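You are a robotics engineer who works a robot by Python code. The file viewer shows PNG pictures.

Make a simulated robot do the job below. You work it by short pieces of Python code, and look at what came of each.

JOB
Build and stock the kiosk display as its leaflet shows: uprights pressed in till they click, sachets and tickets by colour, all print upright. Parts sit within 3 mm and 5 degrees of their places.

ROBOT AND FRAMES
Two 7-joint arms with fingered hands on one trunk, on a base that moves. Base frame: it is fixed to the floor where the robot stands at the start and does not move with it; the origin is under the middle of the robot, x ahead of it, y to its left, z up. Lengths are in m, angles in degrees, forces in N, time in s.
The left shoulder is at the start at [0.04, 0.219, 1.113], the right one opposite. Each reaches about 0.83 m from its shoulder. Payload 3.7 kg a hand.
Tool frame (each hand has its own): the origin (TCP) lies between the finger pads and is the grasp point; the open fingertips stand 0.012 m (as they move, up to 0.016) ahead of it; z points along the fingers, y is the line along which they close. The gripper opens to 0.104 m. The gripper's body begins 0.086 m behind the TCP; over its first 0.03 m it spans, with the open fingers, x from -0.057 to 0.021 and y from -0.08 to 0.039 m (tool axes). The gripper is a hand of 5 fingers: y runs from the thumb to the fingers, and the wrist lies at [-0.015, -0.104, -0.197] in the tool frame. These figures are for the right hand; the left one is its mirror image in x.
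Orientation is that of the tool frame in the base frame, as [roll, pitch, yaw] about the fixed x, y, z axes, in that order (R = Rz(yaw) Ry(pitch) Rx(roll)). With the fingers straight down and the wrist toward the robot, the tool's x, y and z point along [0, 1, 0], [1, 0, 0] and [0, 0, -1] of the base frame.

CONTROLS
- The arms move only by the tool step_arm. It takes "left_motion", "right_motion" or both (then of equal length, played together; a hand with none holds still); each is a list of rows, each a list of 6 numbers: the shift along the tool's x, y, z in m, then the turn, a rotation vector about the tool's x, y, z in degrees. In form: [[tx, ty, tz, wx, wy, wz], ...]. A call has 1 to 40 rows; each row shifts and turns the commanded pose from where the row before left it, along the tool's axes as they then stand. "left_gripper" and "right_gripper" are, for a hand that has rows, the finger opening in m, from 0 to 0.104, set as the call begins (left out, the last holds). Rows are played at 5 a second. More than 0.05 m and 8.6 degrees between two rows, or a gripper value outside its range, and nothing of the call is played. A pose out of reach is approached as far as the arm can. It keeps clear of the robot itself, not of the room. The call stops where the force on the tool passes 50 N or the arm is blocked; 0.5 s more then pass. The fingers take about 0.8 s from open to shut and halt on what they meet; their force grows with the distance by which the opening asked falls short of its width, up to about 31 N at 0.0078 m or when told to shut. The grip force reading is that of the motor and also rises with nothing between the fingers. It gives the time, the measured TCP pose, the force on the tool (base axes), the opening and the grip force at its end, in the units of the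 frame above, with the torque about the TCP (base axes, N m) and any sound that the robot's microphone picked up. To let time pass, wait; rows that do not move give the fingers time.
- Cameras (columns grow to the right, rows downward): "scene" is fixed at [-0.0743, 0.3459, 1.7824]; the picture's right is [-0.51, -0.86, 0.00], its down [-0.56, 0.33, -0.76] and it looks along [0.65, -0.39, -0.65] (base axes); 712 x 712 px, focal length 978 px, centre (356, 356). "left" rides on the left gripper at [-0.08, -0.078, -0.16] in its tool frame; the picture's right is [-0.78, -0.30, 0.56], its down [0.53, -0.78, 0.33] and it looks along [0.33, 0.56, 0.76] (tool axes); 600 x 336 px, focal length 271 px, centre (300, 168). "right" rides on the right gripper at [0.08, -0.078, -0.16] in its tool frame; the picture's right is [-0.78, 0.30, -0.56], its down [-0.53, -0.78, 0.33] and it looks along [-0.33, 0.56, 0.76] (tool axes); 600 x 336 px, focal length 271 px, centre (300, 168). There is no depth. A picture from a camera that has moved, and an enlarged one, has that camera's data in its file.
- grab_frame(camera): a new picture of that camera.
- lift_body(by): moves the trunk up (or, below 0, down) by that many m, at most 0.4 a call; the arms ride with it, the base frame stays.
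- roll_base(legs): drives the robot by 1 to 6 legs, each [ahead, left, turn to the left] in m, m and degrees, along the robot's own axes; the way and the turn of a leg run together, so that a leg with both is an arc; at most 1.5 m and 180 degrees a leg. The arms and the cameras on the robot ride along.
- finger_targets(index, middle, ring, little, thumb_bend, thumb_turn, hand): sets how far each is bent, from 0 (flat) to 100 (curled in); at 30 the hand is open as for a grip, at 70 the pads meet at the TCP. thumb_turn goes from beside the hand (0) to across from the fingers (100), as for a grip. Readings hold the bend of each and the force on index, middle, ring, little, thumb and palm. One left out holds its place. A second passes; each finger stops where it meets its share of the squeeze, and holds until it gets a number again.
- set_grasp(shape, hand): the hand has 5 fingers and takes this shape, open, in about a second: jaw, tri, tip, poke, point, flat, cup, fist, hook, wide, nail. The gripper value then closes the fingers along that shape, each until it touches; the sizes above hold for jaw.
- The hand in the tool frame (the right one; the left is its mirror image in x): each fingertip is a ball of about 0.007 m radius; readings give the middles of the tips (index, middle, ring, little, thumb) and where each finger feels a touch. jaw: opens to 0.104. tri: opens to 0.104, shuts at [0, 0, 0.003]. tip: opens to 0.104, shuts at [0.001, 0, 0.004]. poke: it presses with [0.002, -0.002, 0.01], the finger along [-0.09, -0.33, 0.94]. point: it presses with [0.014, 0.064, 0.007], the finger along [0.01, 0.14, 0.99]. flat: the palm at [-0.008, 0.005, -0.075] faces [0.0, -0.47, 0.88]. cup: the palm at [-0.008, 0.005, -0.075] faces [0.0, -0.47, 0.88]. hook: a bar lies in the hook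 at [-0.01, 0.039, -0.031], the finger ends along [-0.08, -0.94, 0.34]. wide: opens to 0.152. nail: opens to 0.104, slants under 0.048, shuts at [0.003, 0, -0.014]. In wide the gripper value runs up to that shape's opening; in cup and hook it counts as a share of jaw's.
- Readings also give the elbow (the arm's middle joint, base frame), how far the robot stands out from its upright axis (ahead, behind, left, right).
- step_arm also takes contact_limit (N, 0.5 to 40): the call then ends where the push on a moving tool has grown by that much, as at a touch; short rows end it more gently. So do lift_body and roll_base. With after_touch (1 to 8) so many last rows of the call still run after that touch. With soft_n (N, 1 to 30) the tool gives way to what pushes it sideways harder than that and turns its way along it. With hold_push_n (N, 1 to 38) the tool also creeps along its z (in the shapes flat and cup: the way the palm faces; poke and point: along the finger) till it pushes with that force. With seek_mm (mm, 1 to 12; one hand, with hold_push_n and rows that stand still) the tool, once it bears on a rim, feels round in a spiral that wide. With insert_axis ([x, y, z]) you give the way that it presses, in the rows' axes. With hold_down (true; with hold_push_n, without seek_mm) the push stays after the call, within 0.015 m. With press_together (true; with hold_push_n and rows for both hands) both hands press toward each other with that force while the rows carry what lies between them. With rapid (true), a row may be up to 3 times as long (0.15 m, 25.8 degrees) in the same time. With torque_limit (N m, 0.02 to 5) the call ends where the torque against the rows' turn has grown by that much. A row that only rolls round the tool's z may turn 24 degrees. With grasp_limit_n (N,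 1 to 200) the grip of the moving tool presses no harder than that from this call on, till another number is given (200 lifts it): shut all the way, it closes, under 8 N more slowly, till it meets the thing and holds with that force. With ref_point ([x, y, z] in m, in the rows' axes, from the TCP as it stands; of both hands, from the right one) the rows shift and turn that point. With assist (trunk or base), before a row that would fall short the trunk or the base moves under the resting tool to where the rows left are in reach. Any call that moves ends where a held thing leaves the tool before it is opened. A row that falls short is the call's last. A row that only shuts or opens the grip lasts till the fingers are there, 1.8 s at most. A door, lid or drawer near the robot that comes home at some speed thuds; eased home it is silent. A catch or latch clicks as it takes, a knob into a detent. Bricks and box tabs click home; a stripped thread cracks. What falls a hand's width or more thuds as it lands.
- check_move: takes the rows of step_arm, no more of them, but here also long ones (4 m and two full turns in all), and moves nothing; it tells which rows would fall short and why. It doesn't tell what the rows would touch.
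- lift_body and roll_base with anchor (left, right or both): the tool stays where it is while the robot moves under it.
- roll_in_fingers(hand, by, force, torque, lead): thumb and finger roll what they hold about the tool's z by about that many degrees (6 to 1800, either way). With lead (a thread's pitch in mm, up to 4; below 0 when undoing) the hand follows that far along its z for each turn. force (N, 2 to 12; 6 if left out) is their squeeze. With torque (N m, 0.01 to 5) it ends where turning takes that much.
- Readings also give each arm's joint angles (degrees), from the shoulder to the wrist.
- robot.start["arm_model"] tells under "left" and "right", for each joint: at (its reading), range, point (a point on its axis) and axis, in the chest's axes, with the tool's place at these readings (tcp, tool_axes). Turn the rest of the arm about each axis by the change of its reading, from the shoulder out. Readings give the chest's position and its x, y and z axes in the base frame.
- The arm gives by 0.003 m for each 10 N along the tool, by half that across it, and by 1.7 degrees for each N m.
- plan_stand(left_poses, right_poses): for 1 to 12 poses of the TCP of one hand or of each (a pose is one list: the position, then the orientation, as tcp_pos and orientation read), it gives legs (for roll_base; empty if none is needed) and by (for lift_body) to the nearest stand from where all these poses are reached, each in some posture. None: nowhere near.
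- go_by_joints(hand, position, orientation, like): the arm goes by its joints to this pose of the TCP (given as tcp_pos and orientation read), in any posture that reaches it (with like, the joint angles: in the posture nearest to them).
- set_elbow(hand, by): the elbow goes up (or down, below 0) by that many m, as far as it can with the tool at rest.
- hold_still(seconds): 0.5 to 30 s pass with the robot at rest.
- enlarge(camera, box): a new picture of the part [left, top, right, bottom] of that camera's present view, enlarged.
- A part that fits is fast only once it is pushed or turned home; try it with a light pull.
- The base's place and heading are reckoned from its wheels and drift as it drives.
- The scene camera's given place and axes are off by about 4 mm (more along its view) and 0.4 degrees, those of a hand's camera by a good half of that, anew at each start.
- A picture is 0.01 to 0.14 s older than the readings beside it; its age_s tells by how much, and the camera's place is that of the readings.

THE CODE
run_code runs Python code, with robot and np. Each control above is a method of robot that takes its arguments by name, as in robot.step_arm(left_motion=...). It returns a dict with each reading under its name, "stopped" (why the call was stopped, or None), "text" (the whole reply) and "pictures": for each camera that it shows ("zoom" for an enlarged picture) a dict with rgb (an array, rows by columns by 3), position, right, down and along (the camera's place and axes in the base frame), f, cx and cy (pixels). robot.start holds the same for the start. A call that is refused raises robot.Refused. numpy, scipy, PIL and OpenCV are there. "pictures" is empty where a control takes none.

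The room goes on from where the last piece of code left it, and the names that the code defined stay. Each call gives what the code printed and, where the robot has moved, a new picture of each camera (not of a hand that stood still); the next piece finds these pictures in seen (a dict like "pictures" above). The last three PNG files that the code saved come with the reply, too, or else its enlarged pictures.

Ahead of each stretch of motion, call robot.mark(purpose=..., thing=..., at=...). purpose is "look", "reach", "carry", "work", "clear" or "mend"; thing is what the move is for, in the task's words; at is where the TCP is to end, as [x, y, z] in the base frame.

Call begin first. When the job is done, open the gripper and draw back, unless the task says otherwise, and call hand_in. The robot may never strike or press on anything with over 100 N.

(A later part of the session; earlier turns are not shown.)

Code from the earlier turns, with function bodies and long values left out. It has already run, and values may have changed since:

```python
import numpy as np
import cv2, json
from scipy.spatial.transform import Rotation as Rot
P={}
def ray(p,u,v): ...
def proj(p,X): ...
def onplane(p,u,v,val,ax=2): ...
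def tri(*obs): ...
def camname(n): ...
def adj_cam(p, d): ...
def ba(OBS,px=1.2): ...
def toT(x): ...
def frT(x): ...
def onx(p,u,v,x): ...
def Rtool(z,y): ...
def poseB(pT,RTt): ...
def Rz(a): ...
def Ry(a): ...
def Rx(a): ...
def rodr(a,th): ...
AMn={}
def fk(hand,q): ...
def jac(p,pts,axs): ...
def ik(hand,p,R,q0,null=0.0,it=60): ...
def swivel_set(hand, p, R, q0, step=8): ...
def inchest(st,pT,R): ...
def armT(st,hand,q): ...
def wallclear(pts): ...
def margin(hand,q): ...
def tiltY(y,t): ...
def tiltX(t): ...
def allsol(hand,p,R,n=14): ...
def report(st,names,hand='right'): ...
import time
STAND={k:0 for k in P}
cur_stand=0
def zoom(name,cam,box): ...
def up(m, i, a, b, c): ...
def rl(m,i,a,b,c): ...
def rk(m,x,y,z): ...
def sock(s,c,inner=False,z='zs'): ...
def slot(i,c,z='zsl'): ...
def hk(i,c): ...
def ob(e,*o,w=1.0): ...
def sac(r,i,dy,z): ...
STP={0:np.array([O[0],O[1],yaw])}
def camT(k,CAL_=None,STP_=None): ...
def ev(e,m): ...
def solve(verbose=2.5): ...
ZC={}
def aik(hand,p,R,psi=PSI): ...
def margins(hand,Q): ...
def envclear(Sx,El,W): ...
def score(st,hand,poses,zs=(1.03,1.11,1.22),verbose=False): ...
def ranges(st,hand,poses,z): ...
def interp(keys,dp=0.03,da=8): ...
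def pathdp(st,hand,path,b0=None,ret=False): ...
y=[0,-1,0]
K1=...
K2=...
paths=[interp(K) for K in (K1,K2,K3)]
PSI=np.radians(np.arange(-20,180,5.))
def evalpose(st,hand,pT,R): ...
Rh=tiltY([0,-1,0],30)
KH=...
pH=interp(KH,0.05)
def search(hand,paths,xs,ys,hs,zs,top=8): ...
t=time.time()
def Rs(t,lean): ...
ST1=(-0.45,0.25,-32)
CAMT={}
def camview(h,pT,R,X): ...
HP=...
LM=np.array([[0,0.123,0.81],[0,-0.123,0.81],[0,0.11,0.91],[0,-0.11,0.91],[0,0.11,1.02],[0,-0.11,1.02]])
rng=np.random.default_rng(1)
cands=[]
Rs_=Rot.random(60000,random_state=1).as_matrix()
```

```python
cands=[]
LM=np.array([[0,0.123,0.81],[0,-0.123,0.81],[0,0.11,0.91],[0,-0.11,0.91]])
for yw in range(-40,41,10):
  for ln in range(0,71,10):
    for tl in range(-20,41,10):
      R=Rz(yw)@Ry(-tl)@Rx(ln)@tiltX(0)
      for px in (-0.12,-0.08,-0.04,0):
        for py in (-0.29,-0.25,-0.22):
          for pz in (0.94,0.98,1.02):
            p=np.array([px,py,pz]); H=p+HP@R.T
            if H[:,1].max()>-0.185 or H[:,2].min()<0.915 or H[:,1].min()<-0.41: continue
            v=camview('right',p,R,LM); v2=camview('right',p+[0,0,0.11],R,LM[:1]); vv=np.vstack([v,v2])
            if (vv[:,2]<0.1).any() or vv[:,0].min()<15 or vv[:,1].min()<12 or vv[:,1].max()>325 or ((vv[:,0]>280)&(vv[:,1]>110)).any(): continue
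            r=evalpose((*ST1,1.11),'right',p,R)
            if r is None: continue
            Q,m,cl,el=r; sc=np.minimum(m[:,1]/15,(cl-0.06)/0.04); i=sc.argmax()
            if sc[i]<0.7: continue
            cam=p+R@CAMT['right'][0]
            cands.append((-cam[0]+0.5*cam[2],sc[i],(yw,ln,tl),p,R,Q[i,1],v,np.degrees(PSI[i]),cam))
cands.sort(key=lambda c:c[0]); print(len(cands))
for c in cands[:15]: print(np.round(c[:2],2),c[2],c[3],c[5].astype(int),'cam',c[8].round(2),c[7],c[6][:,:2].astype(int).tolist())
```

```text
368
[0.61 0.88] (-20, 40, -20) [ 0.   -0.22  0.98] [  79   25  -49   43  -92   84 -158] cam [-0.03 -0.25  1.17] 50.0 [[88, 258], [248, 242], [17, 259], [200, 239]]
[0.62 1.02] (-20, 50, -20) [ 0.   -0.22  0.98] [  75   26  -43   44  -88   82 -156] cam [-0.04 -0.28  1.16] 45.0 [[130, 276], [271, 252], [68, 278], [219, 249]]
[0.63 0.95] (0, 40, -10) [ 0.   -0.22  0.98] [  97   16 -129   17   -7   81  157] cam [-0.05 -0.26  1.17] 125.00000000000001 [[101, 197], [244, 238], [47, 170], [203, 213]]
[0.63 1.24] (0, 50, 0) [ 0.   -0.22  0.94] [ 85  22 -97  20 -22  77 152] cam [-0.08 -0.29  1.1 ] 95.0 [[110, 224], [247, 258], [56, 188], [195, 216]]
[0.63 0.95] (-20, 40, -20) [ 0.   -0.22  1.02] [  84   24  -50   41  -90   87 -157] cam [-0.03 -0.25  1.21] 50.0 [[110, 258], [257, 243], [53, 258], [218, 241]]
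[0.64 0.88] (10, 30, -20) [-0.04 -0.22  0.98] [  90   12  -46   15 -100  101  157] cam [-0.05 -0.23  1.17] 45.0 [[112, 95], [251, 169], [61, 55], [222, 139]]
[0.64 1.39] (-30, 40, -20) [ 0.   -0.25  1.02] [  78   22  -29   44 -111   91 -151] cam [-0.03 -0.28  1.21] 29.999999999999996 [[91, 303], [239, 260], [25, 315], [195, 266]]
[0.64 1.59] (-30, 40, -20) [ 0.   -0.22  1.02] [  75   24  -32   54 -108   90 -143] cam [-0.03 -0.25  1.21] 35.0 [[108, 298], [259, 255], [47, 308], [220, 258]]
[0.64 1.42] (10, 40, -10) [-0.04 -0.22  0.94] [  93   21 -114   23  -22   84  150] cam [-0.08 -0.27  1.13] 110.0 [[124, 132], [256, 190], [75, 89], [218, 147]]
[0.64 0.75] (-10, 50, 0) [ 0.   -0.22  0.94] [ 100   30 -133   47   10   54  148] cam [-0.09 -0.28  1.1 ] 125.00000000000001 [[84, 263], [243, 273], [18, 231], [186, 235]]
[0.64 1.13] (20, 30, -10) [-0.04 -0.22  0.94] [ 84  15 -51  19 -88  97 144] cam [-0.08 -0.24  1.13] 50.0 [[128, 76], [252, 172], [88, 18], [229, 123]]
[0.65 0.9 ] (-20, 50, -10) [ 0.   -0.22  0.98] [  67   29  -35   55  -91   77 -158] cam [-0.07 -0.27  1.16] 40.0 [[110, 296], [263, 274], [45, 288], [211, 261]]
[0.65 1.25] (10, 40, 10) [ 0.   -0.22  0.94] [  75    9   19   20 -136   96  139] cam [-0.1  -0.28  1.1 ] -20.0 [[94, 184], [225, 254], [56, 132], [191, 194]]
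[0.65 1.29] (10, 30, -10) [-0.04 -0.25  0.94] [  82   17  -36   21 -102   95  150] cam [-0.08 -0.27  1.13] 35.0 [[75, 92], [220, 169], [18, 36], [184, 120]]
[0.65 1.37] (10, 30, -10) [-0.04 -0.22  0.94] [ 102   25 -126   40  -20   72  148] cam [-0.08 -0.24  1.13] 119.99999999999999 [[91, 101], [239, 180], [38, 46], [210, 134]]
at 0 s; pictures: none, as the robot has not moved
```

```python
LAST=dict(robot.start); CMD={}
def meas(h,r=None):
    r=r or LAST
    return np.array(r[h+'_tcp_pos'],float),Rot.from_euler('xyz',r[h+'_orientation'],degrees=True).as_matrix()
for h in ('left','right'): CMD[h]=meas(h)
def TB(p,R=None):
    s=STP[cur_stand]; A=Rz(s[2]); q=A@np.array(p,float)+[s[0],s[1],0]
    return q if R is None else (q,A@R)
def BT(p,R=None):
    s=STP[cur_stand]; A=Rz(s[2]); q=(np.array(p,float)-[s[0],s[1],0])@A
    return q if R is None else (q,A.T@R)
def now(h): return BT(*meas(h))
def lerp(a,b,t): return (a[0]+(b[0]-a[0])*t, Rot.from_rotvec(Rot.from_matrix(b[1]@a[1].T).as_rotvec()*t).as_matrix()@a[1])
def ang(R0,R1): return np.degrees(np.linalg.norm(Rot.from_matrix(R1@R0.T).as_rotvec()))
def dense(keys,blend=0.04):
    """keys: (p,R[,blend]); corners are rounded"""
    K=[(np.array(k[0],float),k[1]) for k in keys]; out=[K[0]]
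    ln=[max(np.linalg.norm(b[0]-a[0]),ang(a[1],b[1])*0.003,1e-9) for a,b in zip(K[:-1],K[1:])]
    for i in range(1,len(K)):
        last=i==len(K)-1; bl=0 if last else (keys[i][2] if len(keys[i])>2 else blend)
        a=lerp(K[i],K[i-1],min(0.5,bl/ln[i-1])); s=out[-1]
        out+=[lerp(s,a,t) for t in np.linspace(0,1,13)[1:]]
        if not last and bl>0:
            b=lerp(K[i],K[i+1],min(0.5,bl/ln[i]))
            out+=[lerp(lerp(a,K[i],t),lerp(K[i],b,t),t) for t in np.linspace(0,1,13)[1:]]
    return out
def sample(dn,v=0.036,w=7.0,n=None,slow_end=0.0,slow_start=0.0):
    dp=np.array([np.linalg.norm(b[0]-a[0]) for a,b in zip(dn[:-1],dn[1:])]); da=np.array([ang(a[1],b[1]) for a,b in zip(dn[:-1],dn[1:])])
    d=np.r_[0,np.cumsum(dp)]; mid=(d[1:]+d[:-1])/2
    vv=np.full(len(dp),v)
    if slow_end: vv=np.minimum(vv,0.008+(v-0.008)*np.clip((d[-1]-mid)/slow_end,0,1))
    if slow_start: vv=np.minimum(vv,0.008+(v-0.008)*np.clip(mid/slow_start,0,1))
    s=np.r_[0,np.cumsum(np.maximum(dp/vv,da/w)+1e-9)]; Ltot=s[-1]
    N=n or int(np.ceil(Ltot+(1.5 if Ltot>1.5 else 0.3)))
    k=np.arange(N)+0.5; prof=np.minimum(1,np.minimum(k+0.3,N-k+0.1)/2.0); u=np.cumsum(prof)/prof.sum()*Ltot
    out=[]
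    for x in u:
        i=min(np.searchsorted(s,x,side='right')-1,len(dn)-2); out.append(lerp(dn[i],dn[i+1],min(1,(x-s[i])/(s[i+1]-s[i]))))
    return out
def torows(start,poses):
    rows=[];p0,R0=start
    for p,R in poses:
        rows.append([float(x) for x in np.r_[R0.T@(p-p0),np.degrees(Rot.from_matrix(R0.T@R).as_rotvec())]]); p0,R0=p,R
    return rows
def plan(h,keysT,n=None,blend=0.04,**kw):
    keys=[CMD[h]]+[(*TB(k[0],k[1]),*k[2:]) for k in keysT]
    return sample(dense(keys,blend),n=n,**kw)
def show(r,hands=('left','right')):
    print('t',r.get('time_s'),'stopped:',r['stopped'])
    for h in hands:
        p,R=now(h); pc,Rc=BT(*CMD[h])
        print(h,'T',np.round(p*1000,1),'err',np.round((p-pc)*1000,1),np.round(np.degrees(Rot.from_matrix(R@Rc.T).as_rotvec()),2),'F',np.round(np.array(LAST[h+'_contact_force'])@Rz(STP[cur_stand][2]),1),'w',LAST[h+'_width'],'g',LAST[h+'_grip_force'],'ff',LAST[h+'_finger forces'])
        print('   q',LAST[h+'_joint angles'],'elbow',np.round(BT(LAST[h+'_elbow']),3))
    for k in r:
        if 'sound' in k or 'heard' in k or 'touch' in k: print(k,r[k])
def upd(r):
    LAST.update({k:v for k,v in r.items() if k!='pictures'}); return r
def run(pl,quiet=False,**kw):
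    """pl: {hand: list of base-frame poses}"""
    a={h+'_motion':torows(CMD[h],ps) for h,ps in pl.items()}
    r=upd(robot.step_arm(**a,**kw))
    for h,ps in pl.items(): CMD[h]=ps[-1] if not r['stopped'] else meas(h)
    if not quiet: show(r,list(pl))
    return r
def check(pl):
    c=robot.check_move(**{h+'_motion':torows(CMD[h],ps) for h,ps in pl.items()}); print({h:len(p) for h,p in pl.items()},c['text'].split('\n')[0] if 'every row' in c['text'] else c['text']); return 'every row' in c['text']
def mark(purpose,thing,pT): robot.mark(purpose=purpose,thing=thing,at=[round(float(x),4) for x in TB(pT)])
# poses wanted after the drive, expressed before it
def pre(pT,R):
    pc,Rc=inchest((*ST1,0),pT,R); return BT(pc+[0.002,-0.001,0],Rc)
R_obs=Rz(-20)@Ry(10)@Rx(48)@tiltX(0)
kr=pre([-0.01,-0.24,0.975],R_obs); kl=pre([0.15,0.075,0.96],tiltY([0,-1,0],0))
print(kr[0],kl[0])
pr=plan('right',[kr]); pl_=plan('left',[kl],n=len(pr))
check({'left':pl_,'right':pr})
print(LAST['text'][:200])
```

```text
[-0.1244 -0.122   0.975 ] [-0.0418  0.2215  0.96  ]
{'left': 10, 'right': 10} left hand would fall short: row 7, 8, 9, 10 (row 7: joint 7 at its end (1 is at the shoulder); short by 0.017 m and 6.0 degrees; another posture of the arm reaches the last pose; with assist the robot looks for a place from which the rows are in reach)
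left fingertips at the last pose, as now bent (base frame): [[0.627, 0.116, 0.959], [0.642, 0.124, 0.958], [0.657, 0.132, 0.962], [0.668, 0.142, 0.981], [0.57, 0.218, 0.96]]
right fingertips at the last pose, as now bent (base frame): [[0.689, -0.164, 0.969], [0.69, -0.174, 0.955], [0.691, -0.189, 0.945], [0.694, -0.213, 0.947], [0.576, -0.192, 0.985]]
time_s: 0.0
left_tcp_pos: [0.5909, 0.0582, 1.0887]
left_orientation: [-179.9, 0.0, 89.9]
left_contact_force: [0.6, 0.5, -0.4]
left_ft_torque: [-0.01, 0.0, 0.0]
left_width: 0.1036
left_grip_force: 0.0
at 0 s; pictures: scene
```

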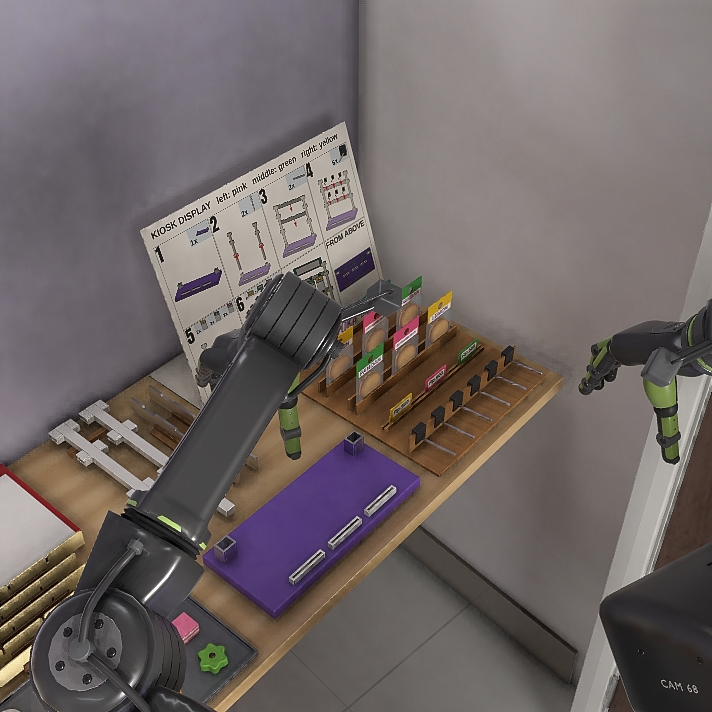

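```python
v,Q,E=pathdp((*ST1,1.11),'left',interp([([0.15,0.075,0.96],tiltY(y,0))]+K1),b0=0,ret=True); print(v); print(np.c_[Q,E[:,0]].astype(int)[::2])
r=evalpose((*ST1,1.112),'left',[0.15,0.075,0.96],tiltY(y,0))
for i in range(8,30,3): print(int(np.degrees(PSI[i])),r[0][i,0].astype(int),r[3][i].round(2))
qt=r[0][np.argmin(np.abs(np.degrees(PSI)-70)),0]
q0=np.array(LAST['left_joint angles'])
for t in np.linspace(0,1,9):
    p,R,pts,_=fk('left',q0+(qt-q0)*t); c=np.array(LAST['chest position']); print(t,(p+c).round(2),toT(p+c).round(2),toT(p+c+R@CAMT['left'][0]).round(2))
```

```text
1.40837189964797
[[ 72  30 -44  69  78 -83 -28  50]
 [ 68  29 -45  64  77 -79 -34  50]
 [ 65  27 -45  58  76 -74 -40  50]
 [ 61  22 -41  48  73 -71 -48  45]
 [ 61  20 -36  46  69 -73 -50  40]
 [ 63  21 -36  53  68 -78 -44  40]
 [ 60  20 -29  69  56 -83 -36  35]
 [ 57  19 -33  87  42 -83 -28  40]
 [ 60  18 -43  99  29 -84 -21  50]
 [ 61  15 -55 102  13 -82 -15  59]
 [ 63  10 -68 100  -2 -81  -9  70]
 [ 66   3 -81  94 -16 -83  -4  80]
 [ 66   0 -89  87 -23 -82   0  85]
 [ 60  -1 -88  88 -28 -84  -1  80]]
20 [ 63  16 -15  69  54 -99 -36] [-0.02  0.34  0.99]
35 [ 66  23 -29  69  66 -92 -31] [-0.    0.37  1.01]
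50 [ 72  30 -44  69  78 -83 -29] [0.01 0.4  1.04]
65 [ 79  35 -61  69  90 -74 -28] [0.01 0.42 1.07]
80 [ 89  37 -79  69 103 -66 -29] [0.02 0.43 1.11]
95 [ 99  37 -98  69 117 -57 -32] [0.01 0.43 1.15]
110 [ 109   35 -117   69  132  -50  -38] [0.01 0.42 1.19]
125 [ 117   30 -134   69  151  -45  -48] [-0.01  0.41  1.23]
0.0 [0.59 0.06 1.09] [-0.09  0.12  1.09] [-0.19  0.07  1.25]
0.125 [ 0.55 -0.04  1.11] [-0.16  0.04  1.11] [-0.18  0.08  1.3 ]
0.25 [ 0.53 -0.09  1.19] [-0.19 -0.    1.19] [-0.13  0.12  1.33]
0.375 [ 0.57 -0.07  1.29] [-0.15  0.    1.29] [-0.05  0.17  1.31]
0.5 [0.65 0.01 1.34] [-0.04  0.05  1.34] [-0.    0.22  1.24]
0.625 [0.74 0.11 1.28] [0.07 0.12 1.28] [-0.    0.25  1.15]
0.75 [0.77 0.18 1.16] [0.12 0.18 1.16] [-0.05  0.26  1.09]
0.875 [0.72 0.19 1.03] [0.07 0.21 1.03] [-0.11  0.27  1.09]
1.0 [0.6  0.17 0.96] [-0.04  0.22  0.96] [-0.14  0.28  1.12]
at 0 s; pictures: none, as the robot has not moved
```

```python
def stnow():
    c=BT(LAST['chest position']); a=np.array(LAST['chest axes'][0]); return (c[0],c[1],np.degrees(np.arctan2(a[1],a[0]))-STP[cur_stand][2],c[2])
print(stnow())
for p,R in [CMD['right']]+pr:
    r=evalpose(stnow(),'right',*BT(p,R)); print([ (int(np.degrees(PSI[i])),round(r[2][i],3),int(r[1][i,1])) for i in (8,11,14,17,20,23)])
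r=evalpose((*ST1,1.112),'right',[-0.01,-0.24,0.975],R_obs); print([ (int(np.degrees(PSI[i])),round(r[2][i],3),int(r[1][i,1])) for i in (8,11,14,17,20,23)])
```

```text
(np.float64(-0.6660390993061948), np.float64(0.25232432947866557), np.float64(-18.584449404240427), np.float64(1.1124))
[(20, np.float64(0.151), -23), (35, np.float64(0.113), -11), (50, np.float64(0.089), 1), (65, np.float64(0.08), 15), (80, np.float64(0.087), 17), (95, np.float64(0.11), 9)]
[(20, np.float64(0.153), -20), (35, np.float64(0.114), -8), (50, np.float64(0.089), 4), (65, np.float64(0.08), 17), (80, np.float64(0.086), 19), (95, np.float64(0.107), 12)]
[(20, np.float64(0.156), -14), (35, np.float64(0.118), -2), (50, np.float64(0.092), 9), (65, np.float64(0.08), 22), (80, np.float64(0.084), 24), (95, np.float64(0.103), 18)]
[(20, np.float64(0.16), -7), (35, np.float64(0.122), 3), (50, np.float64(0.096), 15), (65, np.float64(0.082), 28), (80, np.float64(0.083), 30), (95, np.float64(0.099), 22)]
[(20, np.float64(0.165), -1), (35, np.float64(0.127), 9), (50, np.float64(0.1), 21), (65, np.float64(0.086), 33), (80, np.float64(0.084), 37), (95, np.float64(0.096), 27)]
[(20, np.float64(0.167), 5), (35, np.float64(0.133), 15), (50, np.float64(0.106), 26), (65, np.float64(0.09), 35), (80, np.float64(0.087), 35), (95, np.float64(0.096), 31)]
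[(20, np.float64(0.147), 11), (35, np.float64(0.14), 21), (50, np.float64(0.113), 30), (65, np.float64(0.097), 30), (80, np.float64(0.092), 29), (95, np.float64(0.099), 25)]
[(20, np.float64(0.13), 16), (35, np.float64(0.13), 23), (50, np.float64(0.123), 24), (65, np.float64(0.107), 24), (80, np.float64(0.1), 22), (95, np.float64(0.105), 16)]
[(20, np.float64(0.124), 15), (35, np.float64(0.119), 17), (50, np.float64(0.115), 18), (65, np.float64(0.112), 17), (80, np.float64(0.111), 14), (95, np.float64(0.111), 8)]
[(20, np.float64(0.12), 10), (35, np.float64(0.115), 12), (50, np.float64(0.111), 12), (65, np.float64(0.109), 10), (80, np.float64(0.107), 6), (95, np.float64(0.107), 0)]
[(20, np.float64(0.12), 8), (35, np.float64(0.115), 9), (50, np.float64(0.112), 9), (65, np.float64(0.109), 7), (80, np.float64(0.107), 3), (95, np.float64(0.107), -1)]
[(20, np.float64(0.103), 8), (35, np.float64(0.09), 9), (50, np.float64(0.079), 9), (65, np.float64(0.072), 7), (80, np.float64(0.069), 3), (95, np.float64(0.069), -1)]
at 0 s; pictures: none, as the robot has not moved
```

```python
cands=[]
for yw in range(-50,11,10):
  for ln in range(0,51,10):
    for tl in range(-30,21,10):
      R=Rz(yw)@Ry(-tl)@Rx(ln)@tiltX(0)
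      for px in (-0.08,-0.04,0,0.03):
        for py in (-0.28,-0.25,-0.22):
          for pz in (0.94,0.98):
            p=np.array([px,py,pz]); H=p+HP@R.T
            if H[:,1].max()>-0.18 or H[:,2].min()<0.915 or H[:,1].min()<-0.41: continue
            v=camview('right',p,R,LM[:2]); v2=camview('right',p+[0,0,0.11],R,LM[:1]); vv=np.vstack([v,v2])
            if (vv[:,2]<0.1).any() or vv[:,0].min()<15 or vv[:,1].min()<12 or vv[:,1].max()>322 or ((vv[:,0]>280)&(vv[:,1]>110)).any() or ((vv[:,0]>235)&(vv[:,1]>275)).any(): continue
            r=evalpose((*ST1,1.11),'right',p,R)
            if r is None: continue
            Q,m,cl,el=r
            if cl[11:24].min()<0.098 or m[14:18,1].max()<15: continue
            cam=p+R@CAMT['right'][0]
            cands.append((-cam[0]+0.5*cam[2]+0.5*cam[1],cl[11:24].min(),(yw,ln,tl),p,R,Q[16,1],vv,cam))
cands.sort(key=lambda c:c[0]); print(len(cands))
for c in cands[:12]: print(np.round(c[:2],3),c[2],c[3],c[5].astype(int),'cam',c[7].round(2),c[6][:,:2].astype(int).tolist())
```

```text
34
[0.424 0.165] (-30, 40, -30) [ 0.03 -0.22  0.98] [  89   13  -61   17  -86   84 -156] cam [ 0.03 -0.27  1.17] [[113, 297], [263, 254], [164, 278]]
[0.439 0.127] (-40, 30, -30) [ 0.   -0.25  0.98] [  87   22  -60   35  -95   86 -144] cam [ 0.01 -0.27  1.17] [[54, 310], [218, 243], [114, 283]]
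[0.439 0.127] (-30, 40, -30) [ 0.   -0.25  0.98] [  88   20  -62   23  -84   86 -156] cam [-0.   -0.3   1.17] [[94, 282], [238, 238], [148, 266]]
[0.446 0.153] (-40, 20, -30) [ 0.   -0.22  0.98] [  87   18  -59   39 -104   92 -142] cam [ 0.03 -0.22  1.17] [[21, 285], [216, 223], [85, 258]]
[0.451 0.143] (-30, 30, -30) [ 0.   -0.22  0.98] [  87   19  -60   34  -93   89 -151] cam [ 0.01 -0.24  1.17] [[65, 259], [235, 222], [122, 244]]
[0.454 0.125] (-40, 30, -30) [ 0.   -0.22  0.98] [  84   25  -59   47  -97   87 -135] cam [ 0.01 -0.24  1.17] [[74, 302], [239, 234], [129, 277]]
[0.454 0.116] (-30, 40, -30) [ 0.   -0.22  0.98] [  84   25  -60   40  -86   84 -145] cam [-0.   -0.27  1.17] [[110, 277], [257, 232], [161, 262]]
[0.46  0.141] (-30, 30, -20) [ 0.03 -0.22  0.98] [  85   21  -59   41  -96   80 -150] cam [ 0.02 -0.22  1.17] [[32, 311], [229, 268], [98, 294]]
[0.463 0.101] (-40, 40, -30) [ 0.   -0.22  0.98] [  81   30  -58   54  -90   80 -129] cam [-0.01 -0.26  1.17] [[119, 317], [261, 244], [170, 293]]
[0.476 0.101] (-30, 30, -30) [-0.04 -0.25  0.98] [  86   28  -60   42  -91   91 -151] cam [-0.03 -0.27  1.17] [[41, 234], [209, 197], [103, 225]]
[0.484 0.114] (0, 50, 0) [ 0.   -0.22  0.94] [ 79  21 -60  20 -57  81 157] cam [-0.08 -0.29  1.1 ] [[110, 224], [247, 258], [156, 252]]
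[0.49  0.113] (-30, 30, -20) [ 0.   -0.22  0.98] [  82   28  -58   54  -96   81 -145] cam [-0.01 -0.22  1.17] [[33, 286], [226, 244], [97, 275]]
at 0 s; pictures: none, as the robot has not moved
```

```python
R_obs=Rz(-30)@Ry(27)@Rx(35)@tiltX(0); p_obs=np.array([-0.02,-0.235,0.98])
r=evalpose((*ST1,1.112),'right',p_obs,R_obs); print([ (int(np.degrees(PSI[i])),round(r[2][i],3),int(r[1][i,1])) for i in (8,11,14,17,20,23)],p_obs+R_obs@CAMT['right'][0])
kr=pre(p_obs,R_obs); s=BT(*CMD['right']); via=lerp(s,kr,0.4); via=(via[0]+[0.0,0.05,0],via[1],0.1)
pr=plan('right',[via,kr])
for p,R in pr:
    r=evalpose(stnow(),'right',*BT(p,R)); print(BT(p).round(3),round(r[2][11:24].min(),3),int(r[1][16,1]))
if check({'right':pr}):
    mark('clear','right hand away from the door, to wait beside the display',kr[0])
    r=run({'right':pr}); print(r['text'])
```

```text
[(20, np.float64(0.138), 14), (35, np.float64(0.124), 19), (50, np.float64(0.112), 24), (65, np.float64(0.104), 24), (80, np.float64(0.1), 23), (95, np.float64(0.101), 20)] [-0.0222 -0.2634  1.1729]
[-0.364 -0.114  1.083] 0.081 10
[-0.34  -0.102  1.072] 0.085 10
[-0.312 -0.089  1.06 ] 0.09 11
[-0.283 -0.083  1.046] 0.095 15
[-0.253 -0.084  1.033] 0.101 18
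[-0.224 -0.09   1.02 ] 0.109 22
[-0.195 -0.099  1.007] 0.119 26
[-0.167 -0.109  0.994] 0.134 28
[-0.144 -0.117  0.984] 0.141 27
[-0.135 -0.119  0.98 ] 0.141 24
{'right': 10} every row is in reach
t 2.5 stopped: None
right T [-134.4 -117.6  980.6] err [0.9 1.9 0.6] [-0.12 -0.11  0.14] F [-0.4  0.1  0.2] w 0.1037 g 0.0 ff [0.1, 0.0, 0.1, 0.0, 0.1, 0.0]
   q [80.0, 28.2, -51.1, 49.8, -96.6, 88.1, -146.1] elbow [-0.473 -0.19   1.08 ]
time_s: 2.5
left_tcp_pos: [0.5907, 0.0587, 1.089]
left_orientation: [-179.9, 0.0, 89.9]
left_contact_force: [-0.3, -0.4, -0.2]
left_ft_torque: [-0.03, -0.01, 0.05]
left_width: 0.1036
left_grip_force: 0.0
left_shape: jaw
left_bend: [30.0, 30.0, 30.0, 30.0, 30.0, 97.0]
left_finger forces: [0.1, 0.0, 0.0, 0.0, 0.0, 0.0]
left_fingertips: [[-0.0062, 0.058, 0.0035], [0.011, 0.0581, 0.0038], [0.028, 0.0592, -0.0002], [0.0431, 0.0571, -0.0187], [-0.0005, -0.0593, 0.0022]]
left_joint angles: [98.2, 18.4, -69.6, 79.3, -118.8, 94.3, -125.2]
left_elbow: [0.3426, 0.2995, 1.1668]
right_tcp_pos: [0.6239, -0.1824, 0.9806]
right_orientation: [-148.3, -30.7, 74.6]
right_contact_force: [-0.4, 0.0, 0.2]
right_ft_torque: [-0.02, -0.01, -0.01]
right_width: 0.1037
right_grip_force: 0.0
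right_shape: jaw
right_bend: [30.0, 30.0, 30.0, 30.0, 30.0, 97.0]
right_finger forces: [0.1, 0.0, 0.1, 0.0, 0.1, 0.0]
right_fingertips: [[0.0066, 0.0579, 0.003], [-0.0106, 0.0592, 0.0034], [-0.0282, 0.0591, 0.0003], [-0.0433, 0.0576, -0.0179], [-0.0006, -0.0584, 0.0018]]
right_joint angles: [80.0, 28.2, -51.1, 49.8, -96.6, 88.1, -146.1]
right_elbow: [0.3257, -0.3586, 1.0801]
right joints allow a turn about the tool's z of: [50.0, -20.0]
trunk travel left (down, up): [-0.35, 0.121]
robot x, y, heading: [0.0037, 0.0005, -0.3]
stands out: [0.707, 0.37, 0.376, 0.431]
chest position: [0.0036, -0.0004, 1.1179]
chest axes: [[1.0, 0.0, -0.0031], [0.0, 1.0, 0.0007], [0.0031, -0.0007, 1.0]]
at 3 s; pictures: scene, right
```

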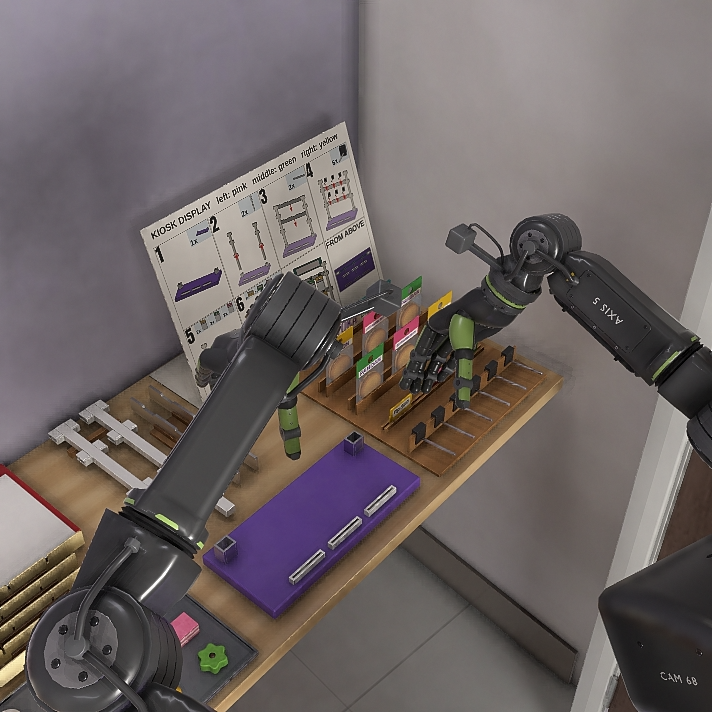

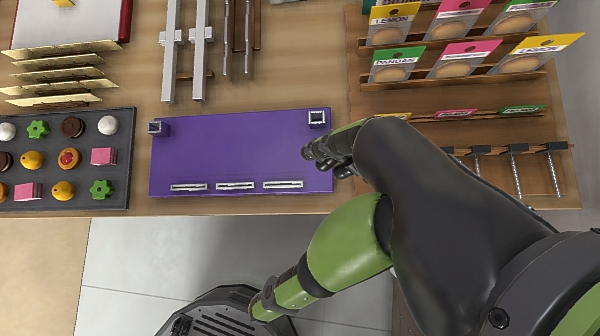

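```python
P['r1']=seen['right']; STAND['r1']=0
def pT(k,u,v,val,ax=2): return onplane(camT(k),u,v,val,ax)*1000
for uv in [(90,218),(82,280),(74,335),(0,335),(0,220)]: print(uv,pT('r1',*uv,0),pT('r1',*uv,0.4))
for uv in [(160,335),(215,287),(255,287),(297,335)]: print('base',uv,pT('r1',*uv,0.25))
def zat(name,cam,X,wpx):
    """enlarge around a point of the T frame"""
    P['_'+cam]=P[cam[0]+'_cur']=robot.grab_frame(camera=cam)['pictures'][cam]; STAND[cam[0]+'_cur']=cur_stand
    u,v=proj(camT(cam[0]+'_cur'),np.array(X)); W,H=(712,712) if cam=='scene' else (600,336); hpx=wpx*H/W
    l=int(round(np.clip(u-wpx/2,0,W-wpx))); t=int(round(np.clip(v-hpx/2,0,H-hpx)))
    return zoom(name,cam,[l,t,l+wpx,t+round(hpx)])
zat('r1_sL','right',[0.02,0.11,0.80],100); zat('r1_sR','right',[0,-0.123,0.80],100); zat('r1_sl','right',[-0.09,0,0.79],150)
```

```text
(90, 218) [-131.3147 1007.4238    0.    ] [-130.844  613.648  400.   ]
(82, 280) [-410.814  1014.9775    0.    ] [-315.0057  618.6251  400.    ]
(74, 335) [-642.9691 1025.7355    0.    ] [-467.9724  625.7135  400.    ]
(0, 335) [-654.5834 1406.9857    0.    ] [-475.6251  876.9188  400.    ]
(0, 220) [-131.8481 1505.4604    0.    ] [-131.1954  941.8036  400.    ]
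base (160, 335) [-523.7531  452.6153  250.    ]
base (215, 287) [-369.179   263.7859  250.    ]
base (255, 287) [-367.6323  124.9912  250.    ]
base (297, 335) [-509.5778  -12.7016  250.    ]
at 3 s; pictures: 056_zoom.png, 058_zoom.png, 060_zoom.png
```

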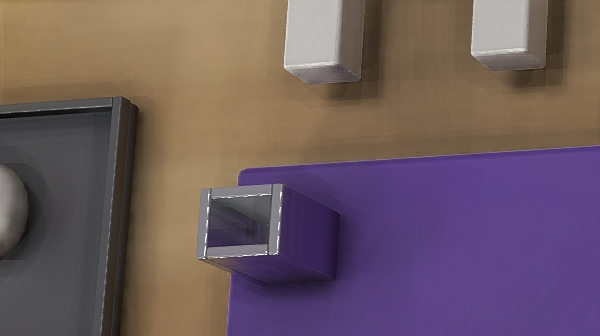

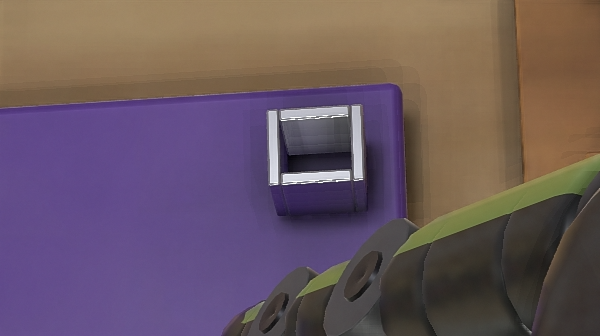

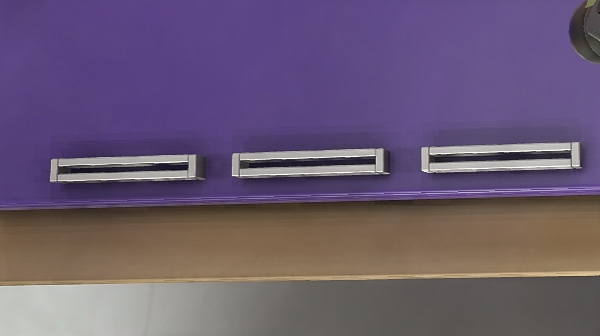

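```python
zoom('r1_floor','right',[0,190,260,336])
for z in (0,0.2,0.4,0.6,0.7):
    X_=pT('r1',82,280,z)/1000; print(z,X_,proj(camT('right0'),X_),proj(camT('left0'),X_),proj(camT('scene0'),X_))
for c,uv in {'BL':(201,187),'BR':(284,183),'FR':(279,255),'FL':(196,259)}.items(): ob(sock(1,c),('r1_sL',*uv))
for c,uv in {'BL':(267,109),'BR':(363,103),'FR':(366,180),'FL':(268,186)}.items(): ob(sock(-1,c),('r1_sR',*uv))
for c,uv in {'BL':(280,121),'BR':(350,117),'FR':(352,170),'FL':(282,173)}.items(): ob(sock(-1,c,1),('r1_sR',*uv))
ob(sock(1,'FR',z='zb'),('r1_sL',335,279)); ob(sock(1,'BR',z='zb'),('r1_sL',340,213)); ob(sock(-1,'FR',z='zb'),('r1_sR',368,211)); ob(sock(-1,'FL',z='zb'),('r1_sR',278,217))
ob('[bx1,by,zb]',('r1_sL',238,169),w=.4); ob('[bx1,-by,zb]',('r1_sR',401,83),w=.4)
ob('up(m,1,0,uw,0)',('r1_sL',283,68));ob('up(m,1,0,-uw,0)',('r1_sL',340,65));ob('up(m,2,0,uw,0)',('r1_sL',470,55));ob('up(m,2,0,-uw,0)',('r1_sL',528,52));ob('up(m,1,0,-uw,ut)',('r1_sL',361,81));ob('up(m,2,0,-uw,ut)',('r1_sL',546,68))
for i,cs in {1:[(51,159),(50,181),(197,154),(196,176)],2:[(233,153),(232,176),(384,148),(384,171)],3:[(421,147),(421,170),(579,142),(580,166)]}.items():
    for c,uv in zip(['BL','FL','BR','FR'],cs): ob(slot(i,c),('r1_sl',*uv))
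zat('r1_up','right',[0.2,0.05,0.79],130); zat('r1_hk','right',[-0.07,-0.38,0.80],130)
solve()
```

```text
0 [-0.4108  1.015   0.    ] [-634.9839  253.1017] [359.3257 526.7995] [ -57.4164 1741.4373]
0.2 [-0.3629  0.8168  0.2   ] [-533.6403  221.5238] [367.124  511.8705] [  33.5349 1477.8585]
0.4 [-0.315   0.6186  0.4   ] [-413.3446  184.0405] [378.5568 489.9835] [ 123.1765 1218.0751]
0.6 [-0.2671  0.4204  0.6   ] [-268.2322  138.8246] [396.9371 454.796 ] [211.5365 962.0057]
0.7 [-0.2431  0.3214  0.7   ] [-183.8394  112.5284] [411.0662 427.7473] [255.2445 835.339 ]
rms 1.1382878477522838
   ('[bx0,by,zb]', 'lb', 277, 318) [-1.1  3.5]
   ('[bx0,by,zb]', 'rb', 22, 137) [-3.5 -1.7]
   ('[-1*sox,-1*sy+-1*soy,zs]', 'rb', 529, 192) [2.7 2.4]
   ('[-1*sox,1*sy+1*soy,zs]', 's_sockL', 349, 598) [-2.7  4.1]
   ('[slx+-1*slhx,1*slp+1*slhy,zsl]', 's_slots', 54, 624) [-0.4  2.8]
   ('up(m,2,0,uw,0)', 's_sockL', 371, 237) [-0.7  3.1]
   ('up(m,1,0,uw,0)', 'l_up_foot', 318, 300) [2.6 1.7]
   ('up(m,1,0,-uw,0)', 'l_up_foot', 354, 262) [-0.3  3. ]
   ('up(m,1,p1,pw,0)', 's_uph', 482, 645) [ 0.2 -3.1]
   ('rl(m,2,-RL,0,0)', 'sb', 198, 141) [-3.  -1.1]
   ('rl(m,1,slp+nw,0,0)', 's_rail', 166, 254) [-2.8  1.2]
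   ('rk(m,sx1,say-0*tp+-sw,sz)', 'r_sac', 243, 221) [0.4 3.8]
   ('rk(m,sx2,say-0*tp+sw,sz)', 'r_sac', 118, 38) [ 0.8 -3.1]
   ('rk(m,sx2,say-1*tp+sw,sz)', 's_sac1', 250, 77) [-0.   3.6]
   ('rk(m,hdx,hdy+hdw,hdz)', 'r_sac', 78, -2) [ 1.8 -2.7]
   ('[-1*sox,-1*sy+1*soy,zs]', 'r1_sR', 268, 186) [ 2.6 -0.6]
   ('[bx1,-by,zb]', 'r1_sR', 401, 83) [-3.5  0.8]
scene [-1.3681  0.0016 -5.0332] [ 0.0142  0.0527 -0.2983]
left [3.0204 0.3145 2.3576] [-0.1283  0.0084  0.0452]
right [-0.0818  0.8369  1.7086] [-0.4383  0.0923  0.1587]
{0: array([ 0.7161, -0.0306, 18.5237])}
{'bx0': -104.1, 'bx1': 23.6, 'by': 143.8, 'zb': 778.5, 'sy': 124.1, 'sox': 9.3, 'soy': 11.0, 'zs': 803.1, 'six': 6.6, 'siy': 8.2, 'slx': -92.0, 'slp': 72.0, 'slhx': 4.4, 'slhy': 28.6, 'zsl': 787.7, 'u1x': 50.6, 'u1y': 122.0, 'u1a': 0.1, 'u2x': 50.5, 'u2y': 68.1, 'u2a': 0.1, 'L': 301.0, 'uw': 7.8, 'zu': 781.8, 'ut': 11.2, 'pw': 19.7, 'p1': 126.4, 'p2': 236.0, 'ph': 20.5, 'r1x': 200.1, 'r1y': 20.3, 'r1a': 0.1, 'r2x': 200.0, 'r2y': -14.7, 'r2a': 0.2, 'RL': 113.2, 'zr': 789.4, 'rt': 2.2, 'nw': 14.0, 'ka': -0.0, 'hx': -54.6, 'hy': -203.7, 'hp': 45.1, 'hz': 798.8, 'hw': 10.9, 'hd': 4.9, 'pegx': -119.2, 'pegz': 787.0, 'tx': 1.2, 'ty': -231.3, 'tp': 85.3, 'tw': 25.0, 'tz': 795.3, 'sx1': 60.5, 'sx2': 120.6, 'say': -230.5, 'sw': 29.4, 'sz': 858.2, 'shz': 844.7, 'hdx': 185.1, 'hdy': -315.5, 'hdw': 115.1, 'hdz': 818.9}
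at 3 s; pictures: 061_zoom.png, 063_zoom.png, 065_zoom.png
```

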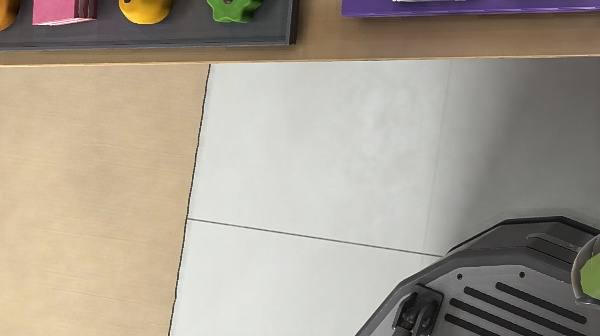

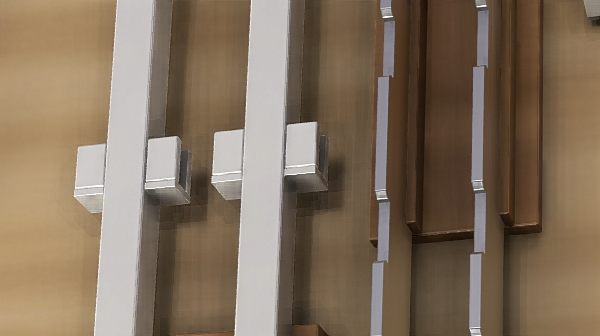

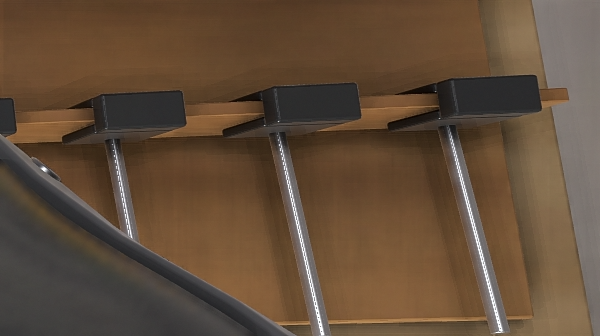

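```python
p,R=meas('right'); pc=P['r1']; print((np.array(pc['position'])-p)@R,R.T@np.stack([pc['right'],pc['down'],pc['along']],1))
def gojoints(h,pT_,R,like):
    p,Rb=TB(pT_,R)
    r=upd(robot.go_by_joints(hand=h,position=[float(x) for x in p],orientation=[float(x) for x in Rot.from_matrix(Rb).as_euler('xyz',degrees=True)],like=[float(x) for x in like]))
    CMD[h]=(p,Rb); show(r,[h]); return r
kl=pre([0.15,0.075,0.95],tiltY([0,-1,0],0))
r=evalpose(stnow(),'left',*kl); qt=r[0][np.argmin(np.abs(np.degrees(PSI)-60)),0]; print(qt)
mark('reach','upright',kl[0])
r=gojoints('left',*kl,qt)
```

```text
[ 0.0793 -0.0762 -0.16  ] [[-0.7785 -0.5315 -0.3339]
 [ 0.2926 -0.7779  0.556 ]
 [-0.5553  0.3351  0.7611]]
[ 74.8586  33.9763 -55.4408  70.136   85.8786 -76.5978 -28.4342]
t 8.8 stopped: None
left T [-42.7 225.7 951.4] err [0.7 1.1 1.4] [0.1  0.02 0.  ] F [ 0.2 -0.1 -0.4] w 0.1038 g 0.0 ff [0.0, 0.0, 0.0, 0.0, 0.0, 0.0]
   q [75.0, 34.0, -55.0, 70.6, 85.7, -77.1, -28.1] elbow [-0.258  0.522  1.055]
at 9 s; pictures: scene, left
```

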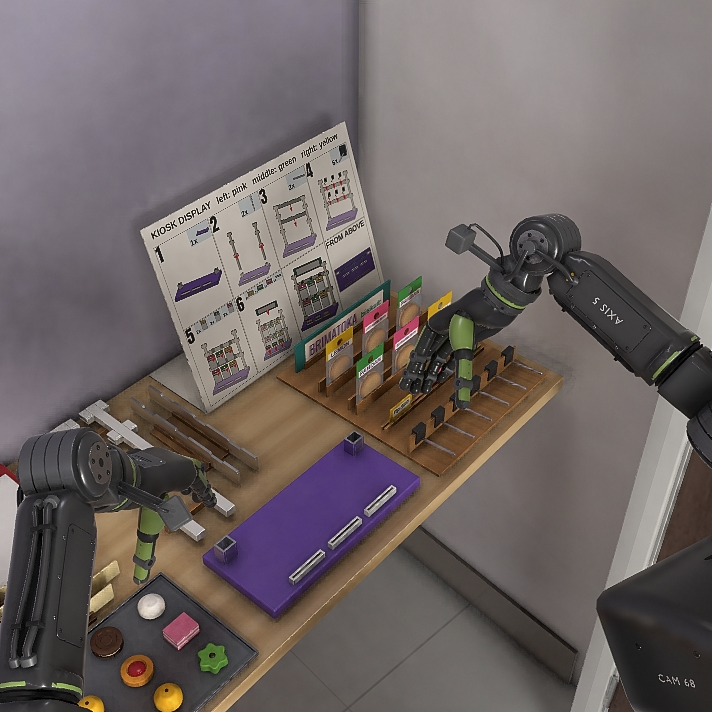

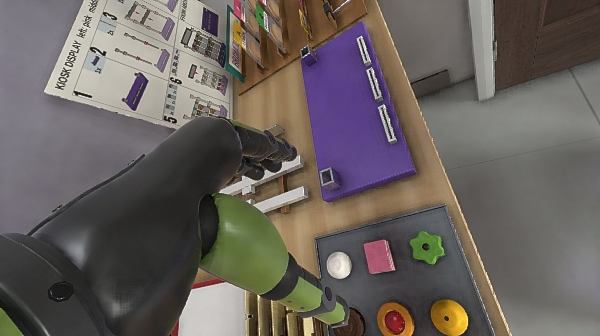

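```python
for h in ('left','right'):
    g=robot.grab_frame(camera=h); print(list(g.keys()))
    pc=g['pictures'][h]
    p,R=meas(h); print(h,(np.array(pc['position'])-p)@R,(R.T@np.stack([pc['right'],pc['down'],pc['along']],1)).round(4).tolist(),pc['position'],seen.get(h,pc)['position'])
zoom('s_lf6','scene',[225,255,345,375]); zoom('s_lf5','scene',[180,300,290,410]); zoom('s_lfa','scene',[320,225,390,295])
```

```text
['stopped', 'text', 'taken', 'pictures']
left [-0.0813 -0.0766 -0.1589] [[-0.7749, 0.5363, 0.3344], [-0.2967, -0.7759, 0.5566], [0.5579, 0.3322, 0.7605]] [0.4945 0.1914 1.1104] [0.4945 0.1914 1.1104]
['stopped', 'text', 'taken', 'pictures']
right [ 0.0823 -0.0778 -0.1602] [[-0.7757, -0.5348, -0.335], [0.295, -0.7766, 0.5567], [-0.5579, 0.333, 0.7602]] [ 0.6369 -0.207   1.1732] [ 0.6369 -0.207   1.1732]
at 9 s; pictures: 070_zoom.png, 071_zoom.png, 072_zoom.png
```

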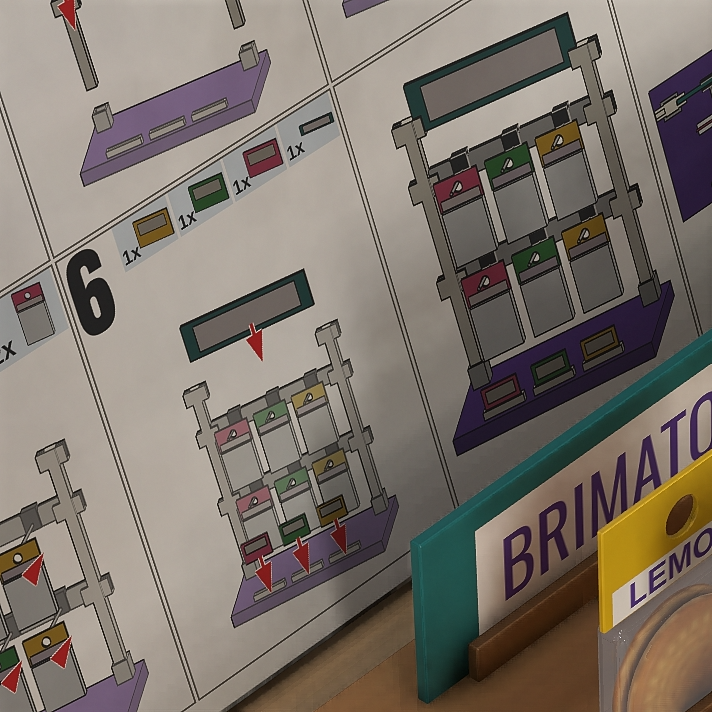

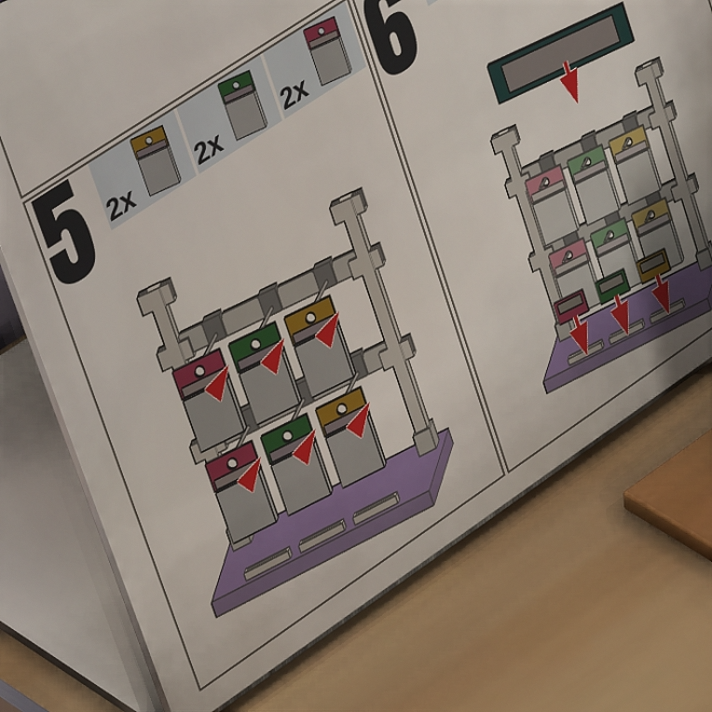

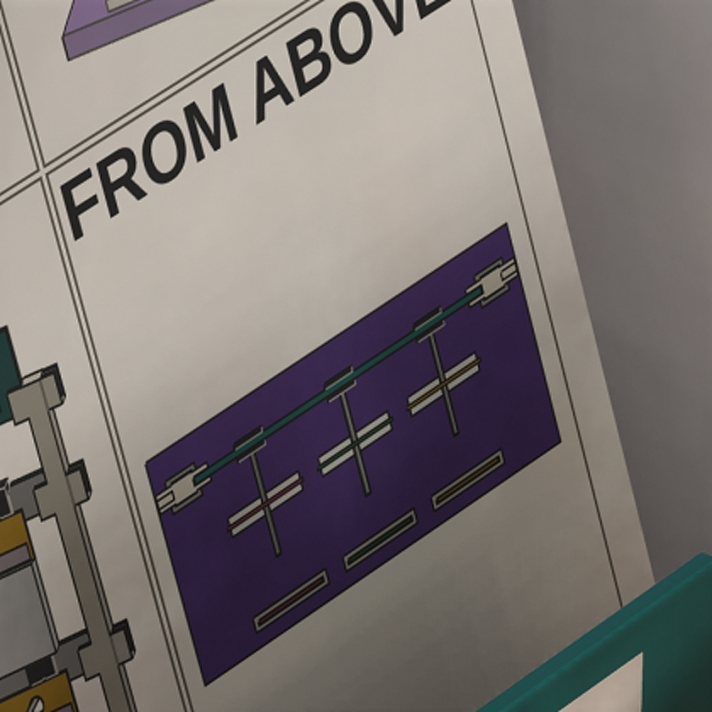

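```python
g=robot.grab_frame(camera='right'); P['r2']=g['pictures']['right']; STAND['r2']=0; print(g['text'])
for k in ('r1','r2'): print(k,P[k]['position'],P[k]['right'],P[k]['down'],P[k]['along'])
print(meas('right'),CMD['right'])
zat('r2_sL','right',[0.02,0.11,0.80],100); zat('r2_sR','right',[0,-0.123,0.80],100)
for a,b,X_ in (('r1_sL','r2_sL',[0,0.124,0.803]),('r1_sR','r2_sR',[0,-0.124,0.803])):
    pa=proj(camT(a),X_); pb=proj(camT(b),X_); u,v=pa.astype(int)
    ga,gb=[cv2.cvtColor(P[k]['rgb'],cv2.COLOR_RGB2GRAY) for k in (a,b)]
    m=cv2.matchTemplate(gb,ga[v-50:v+50,u-60:u+60],cv2.TM_CCOEFF_NORMED); j,i=np.unravel_index(m.argmax(),m.shape)
    print('predicted shift',pb-pa,'seen',(i-(u-60),j-(v-50)),m.max())
```

```text
taken
r1 [ 0.6367 -0.2085  1.1726] [ 0.3004 -0.9458 -0.1234] [-0.946  -0.2789 -0.165 ] [ 0.1216  0.1663 -0.9785]
r2 [ 0.6369 -0.207   1.1732] [ 0.3019 -0.945  -0.1259] [-0.9461 -0.2807 -0.1617] [ 0.1175  0.1679 -0.9788]
(array([ 0.6238, -0.1826,  0.979 ]), array([[ 0.2324,  0.8891, -0.3942],
       [ 0.8269,  0.0327,  0.5614],
       [ 0.512 , -0.4565, -0.7276]])) (array([ 0.6237, -0.1844,  0.98  ]), array([[ 0.2317,  0.8905, -0.3917],
       [ 0.8277,  0.0311,  0.5602],
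       [ 0.5111, -0.454 , -0.7299]]))
predicted shift [-6.1454 20.3284] seen (np.int64(-13), np.int64(20)) 0.95226645
predicted shift [-13.1132  21.3593] seen (np.int64(-19), np.int64(20)) 0.98581517
at 9 s; pictures: 075_zoom.png, 077_zoom.png
```

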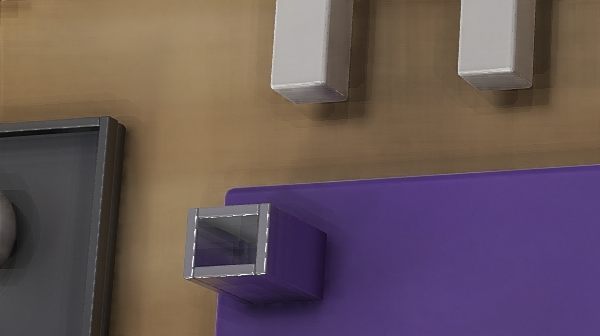

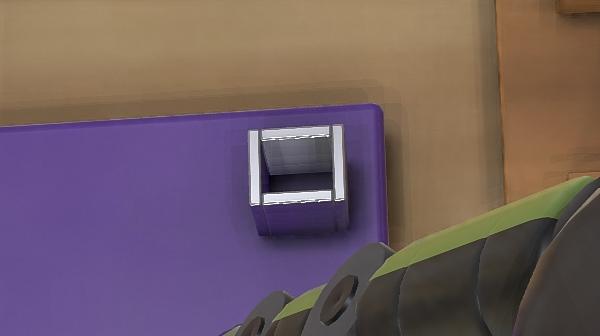

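```python
def cur(cam):
    k=cam[0]+'_cur'; P[k]=robot.grab_frame(camera=cam)['pictures'][cam]; STAND[k]=cur_stand; return k
zat('l2_sL','left',[0.02,0.11,0.79],100); zat('l2_sR','left',[-0.03,-0.123,0.79],130); zat('l2_sl','left',[-0.09,0.04,0.79],130)
```

```text
at 9 s; pictures: 079_zoom.png, 081_zoom.png, 083_zoom.png
```

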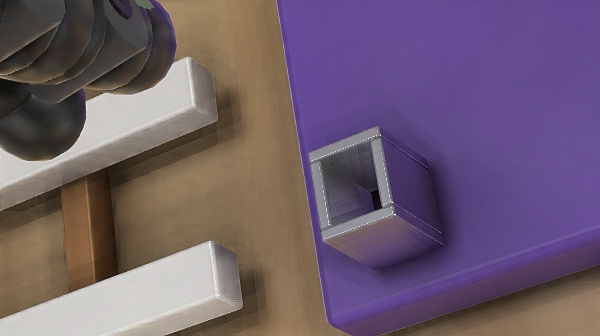

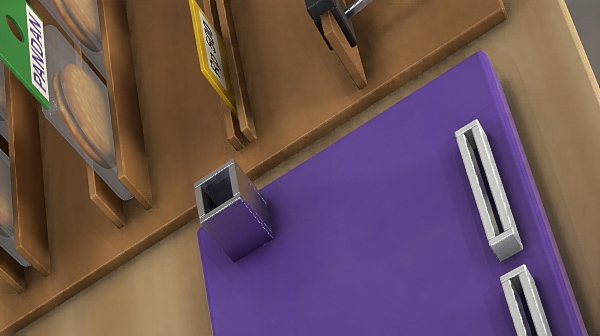

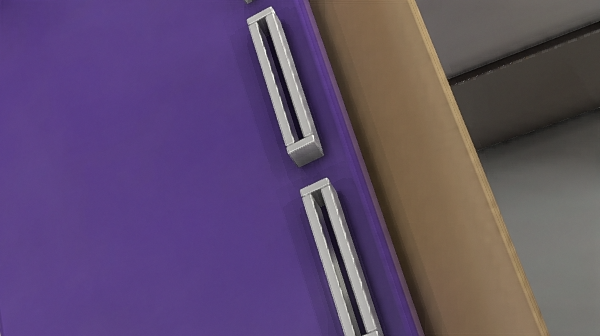

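```python
zoom('s_rail2','scene',[165,425,275,545]); zoom('s_hd','scene',[280,270,400,390]); zoom('s_feet','scene',[175,480,255,560])
```

```text
at 9 s; pictures: 084_zoom.png, 085_zoom.png, 086_zoom.png
```

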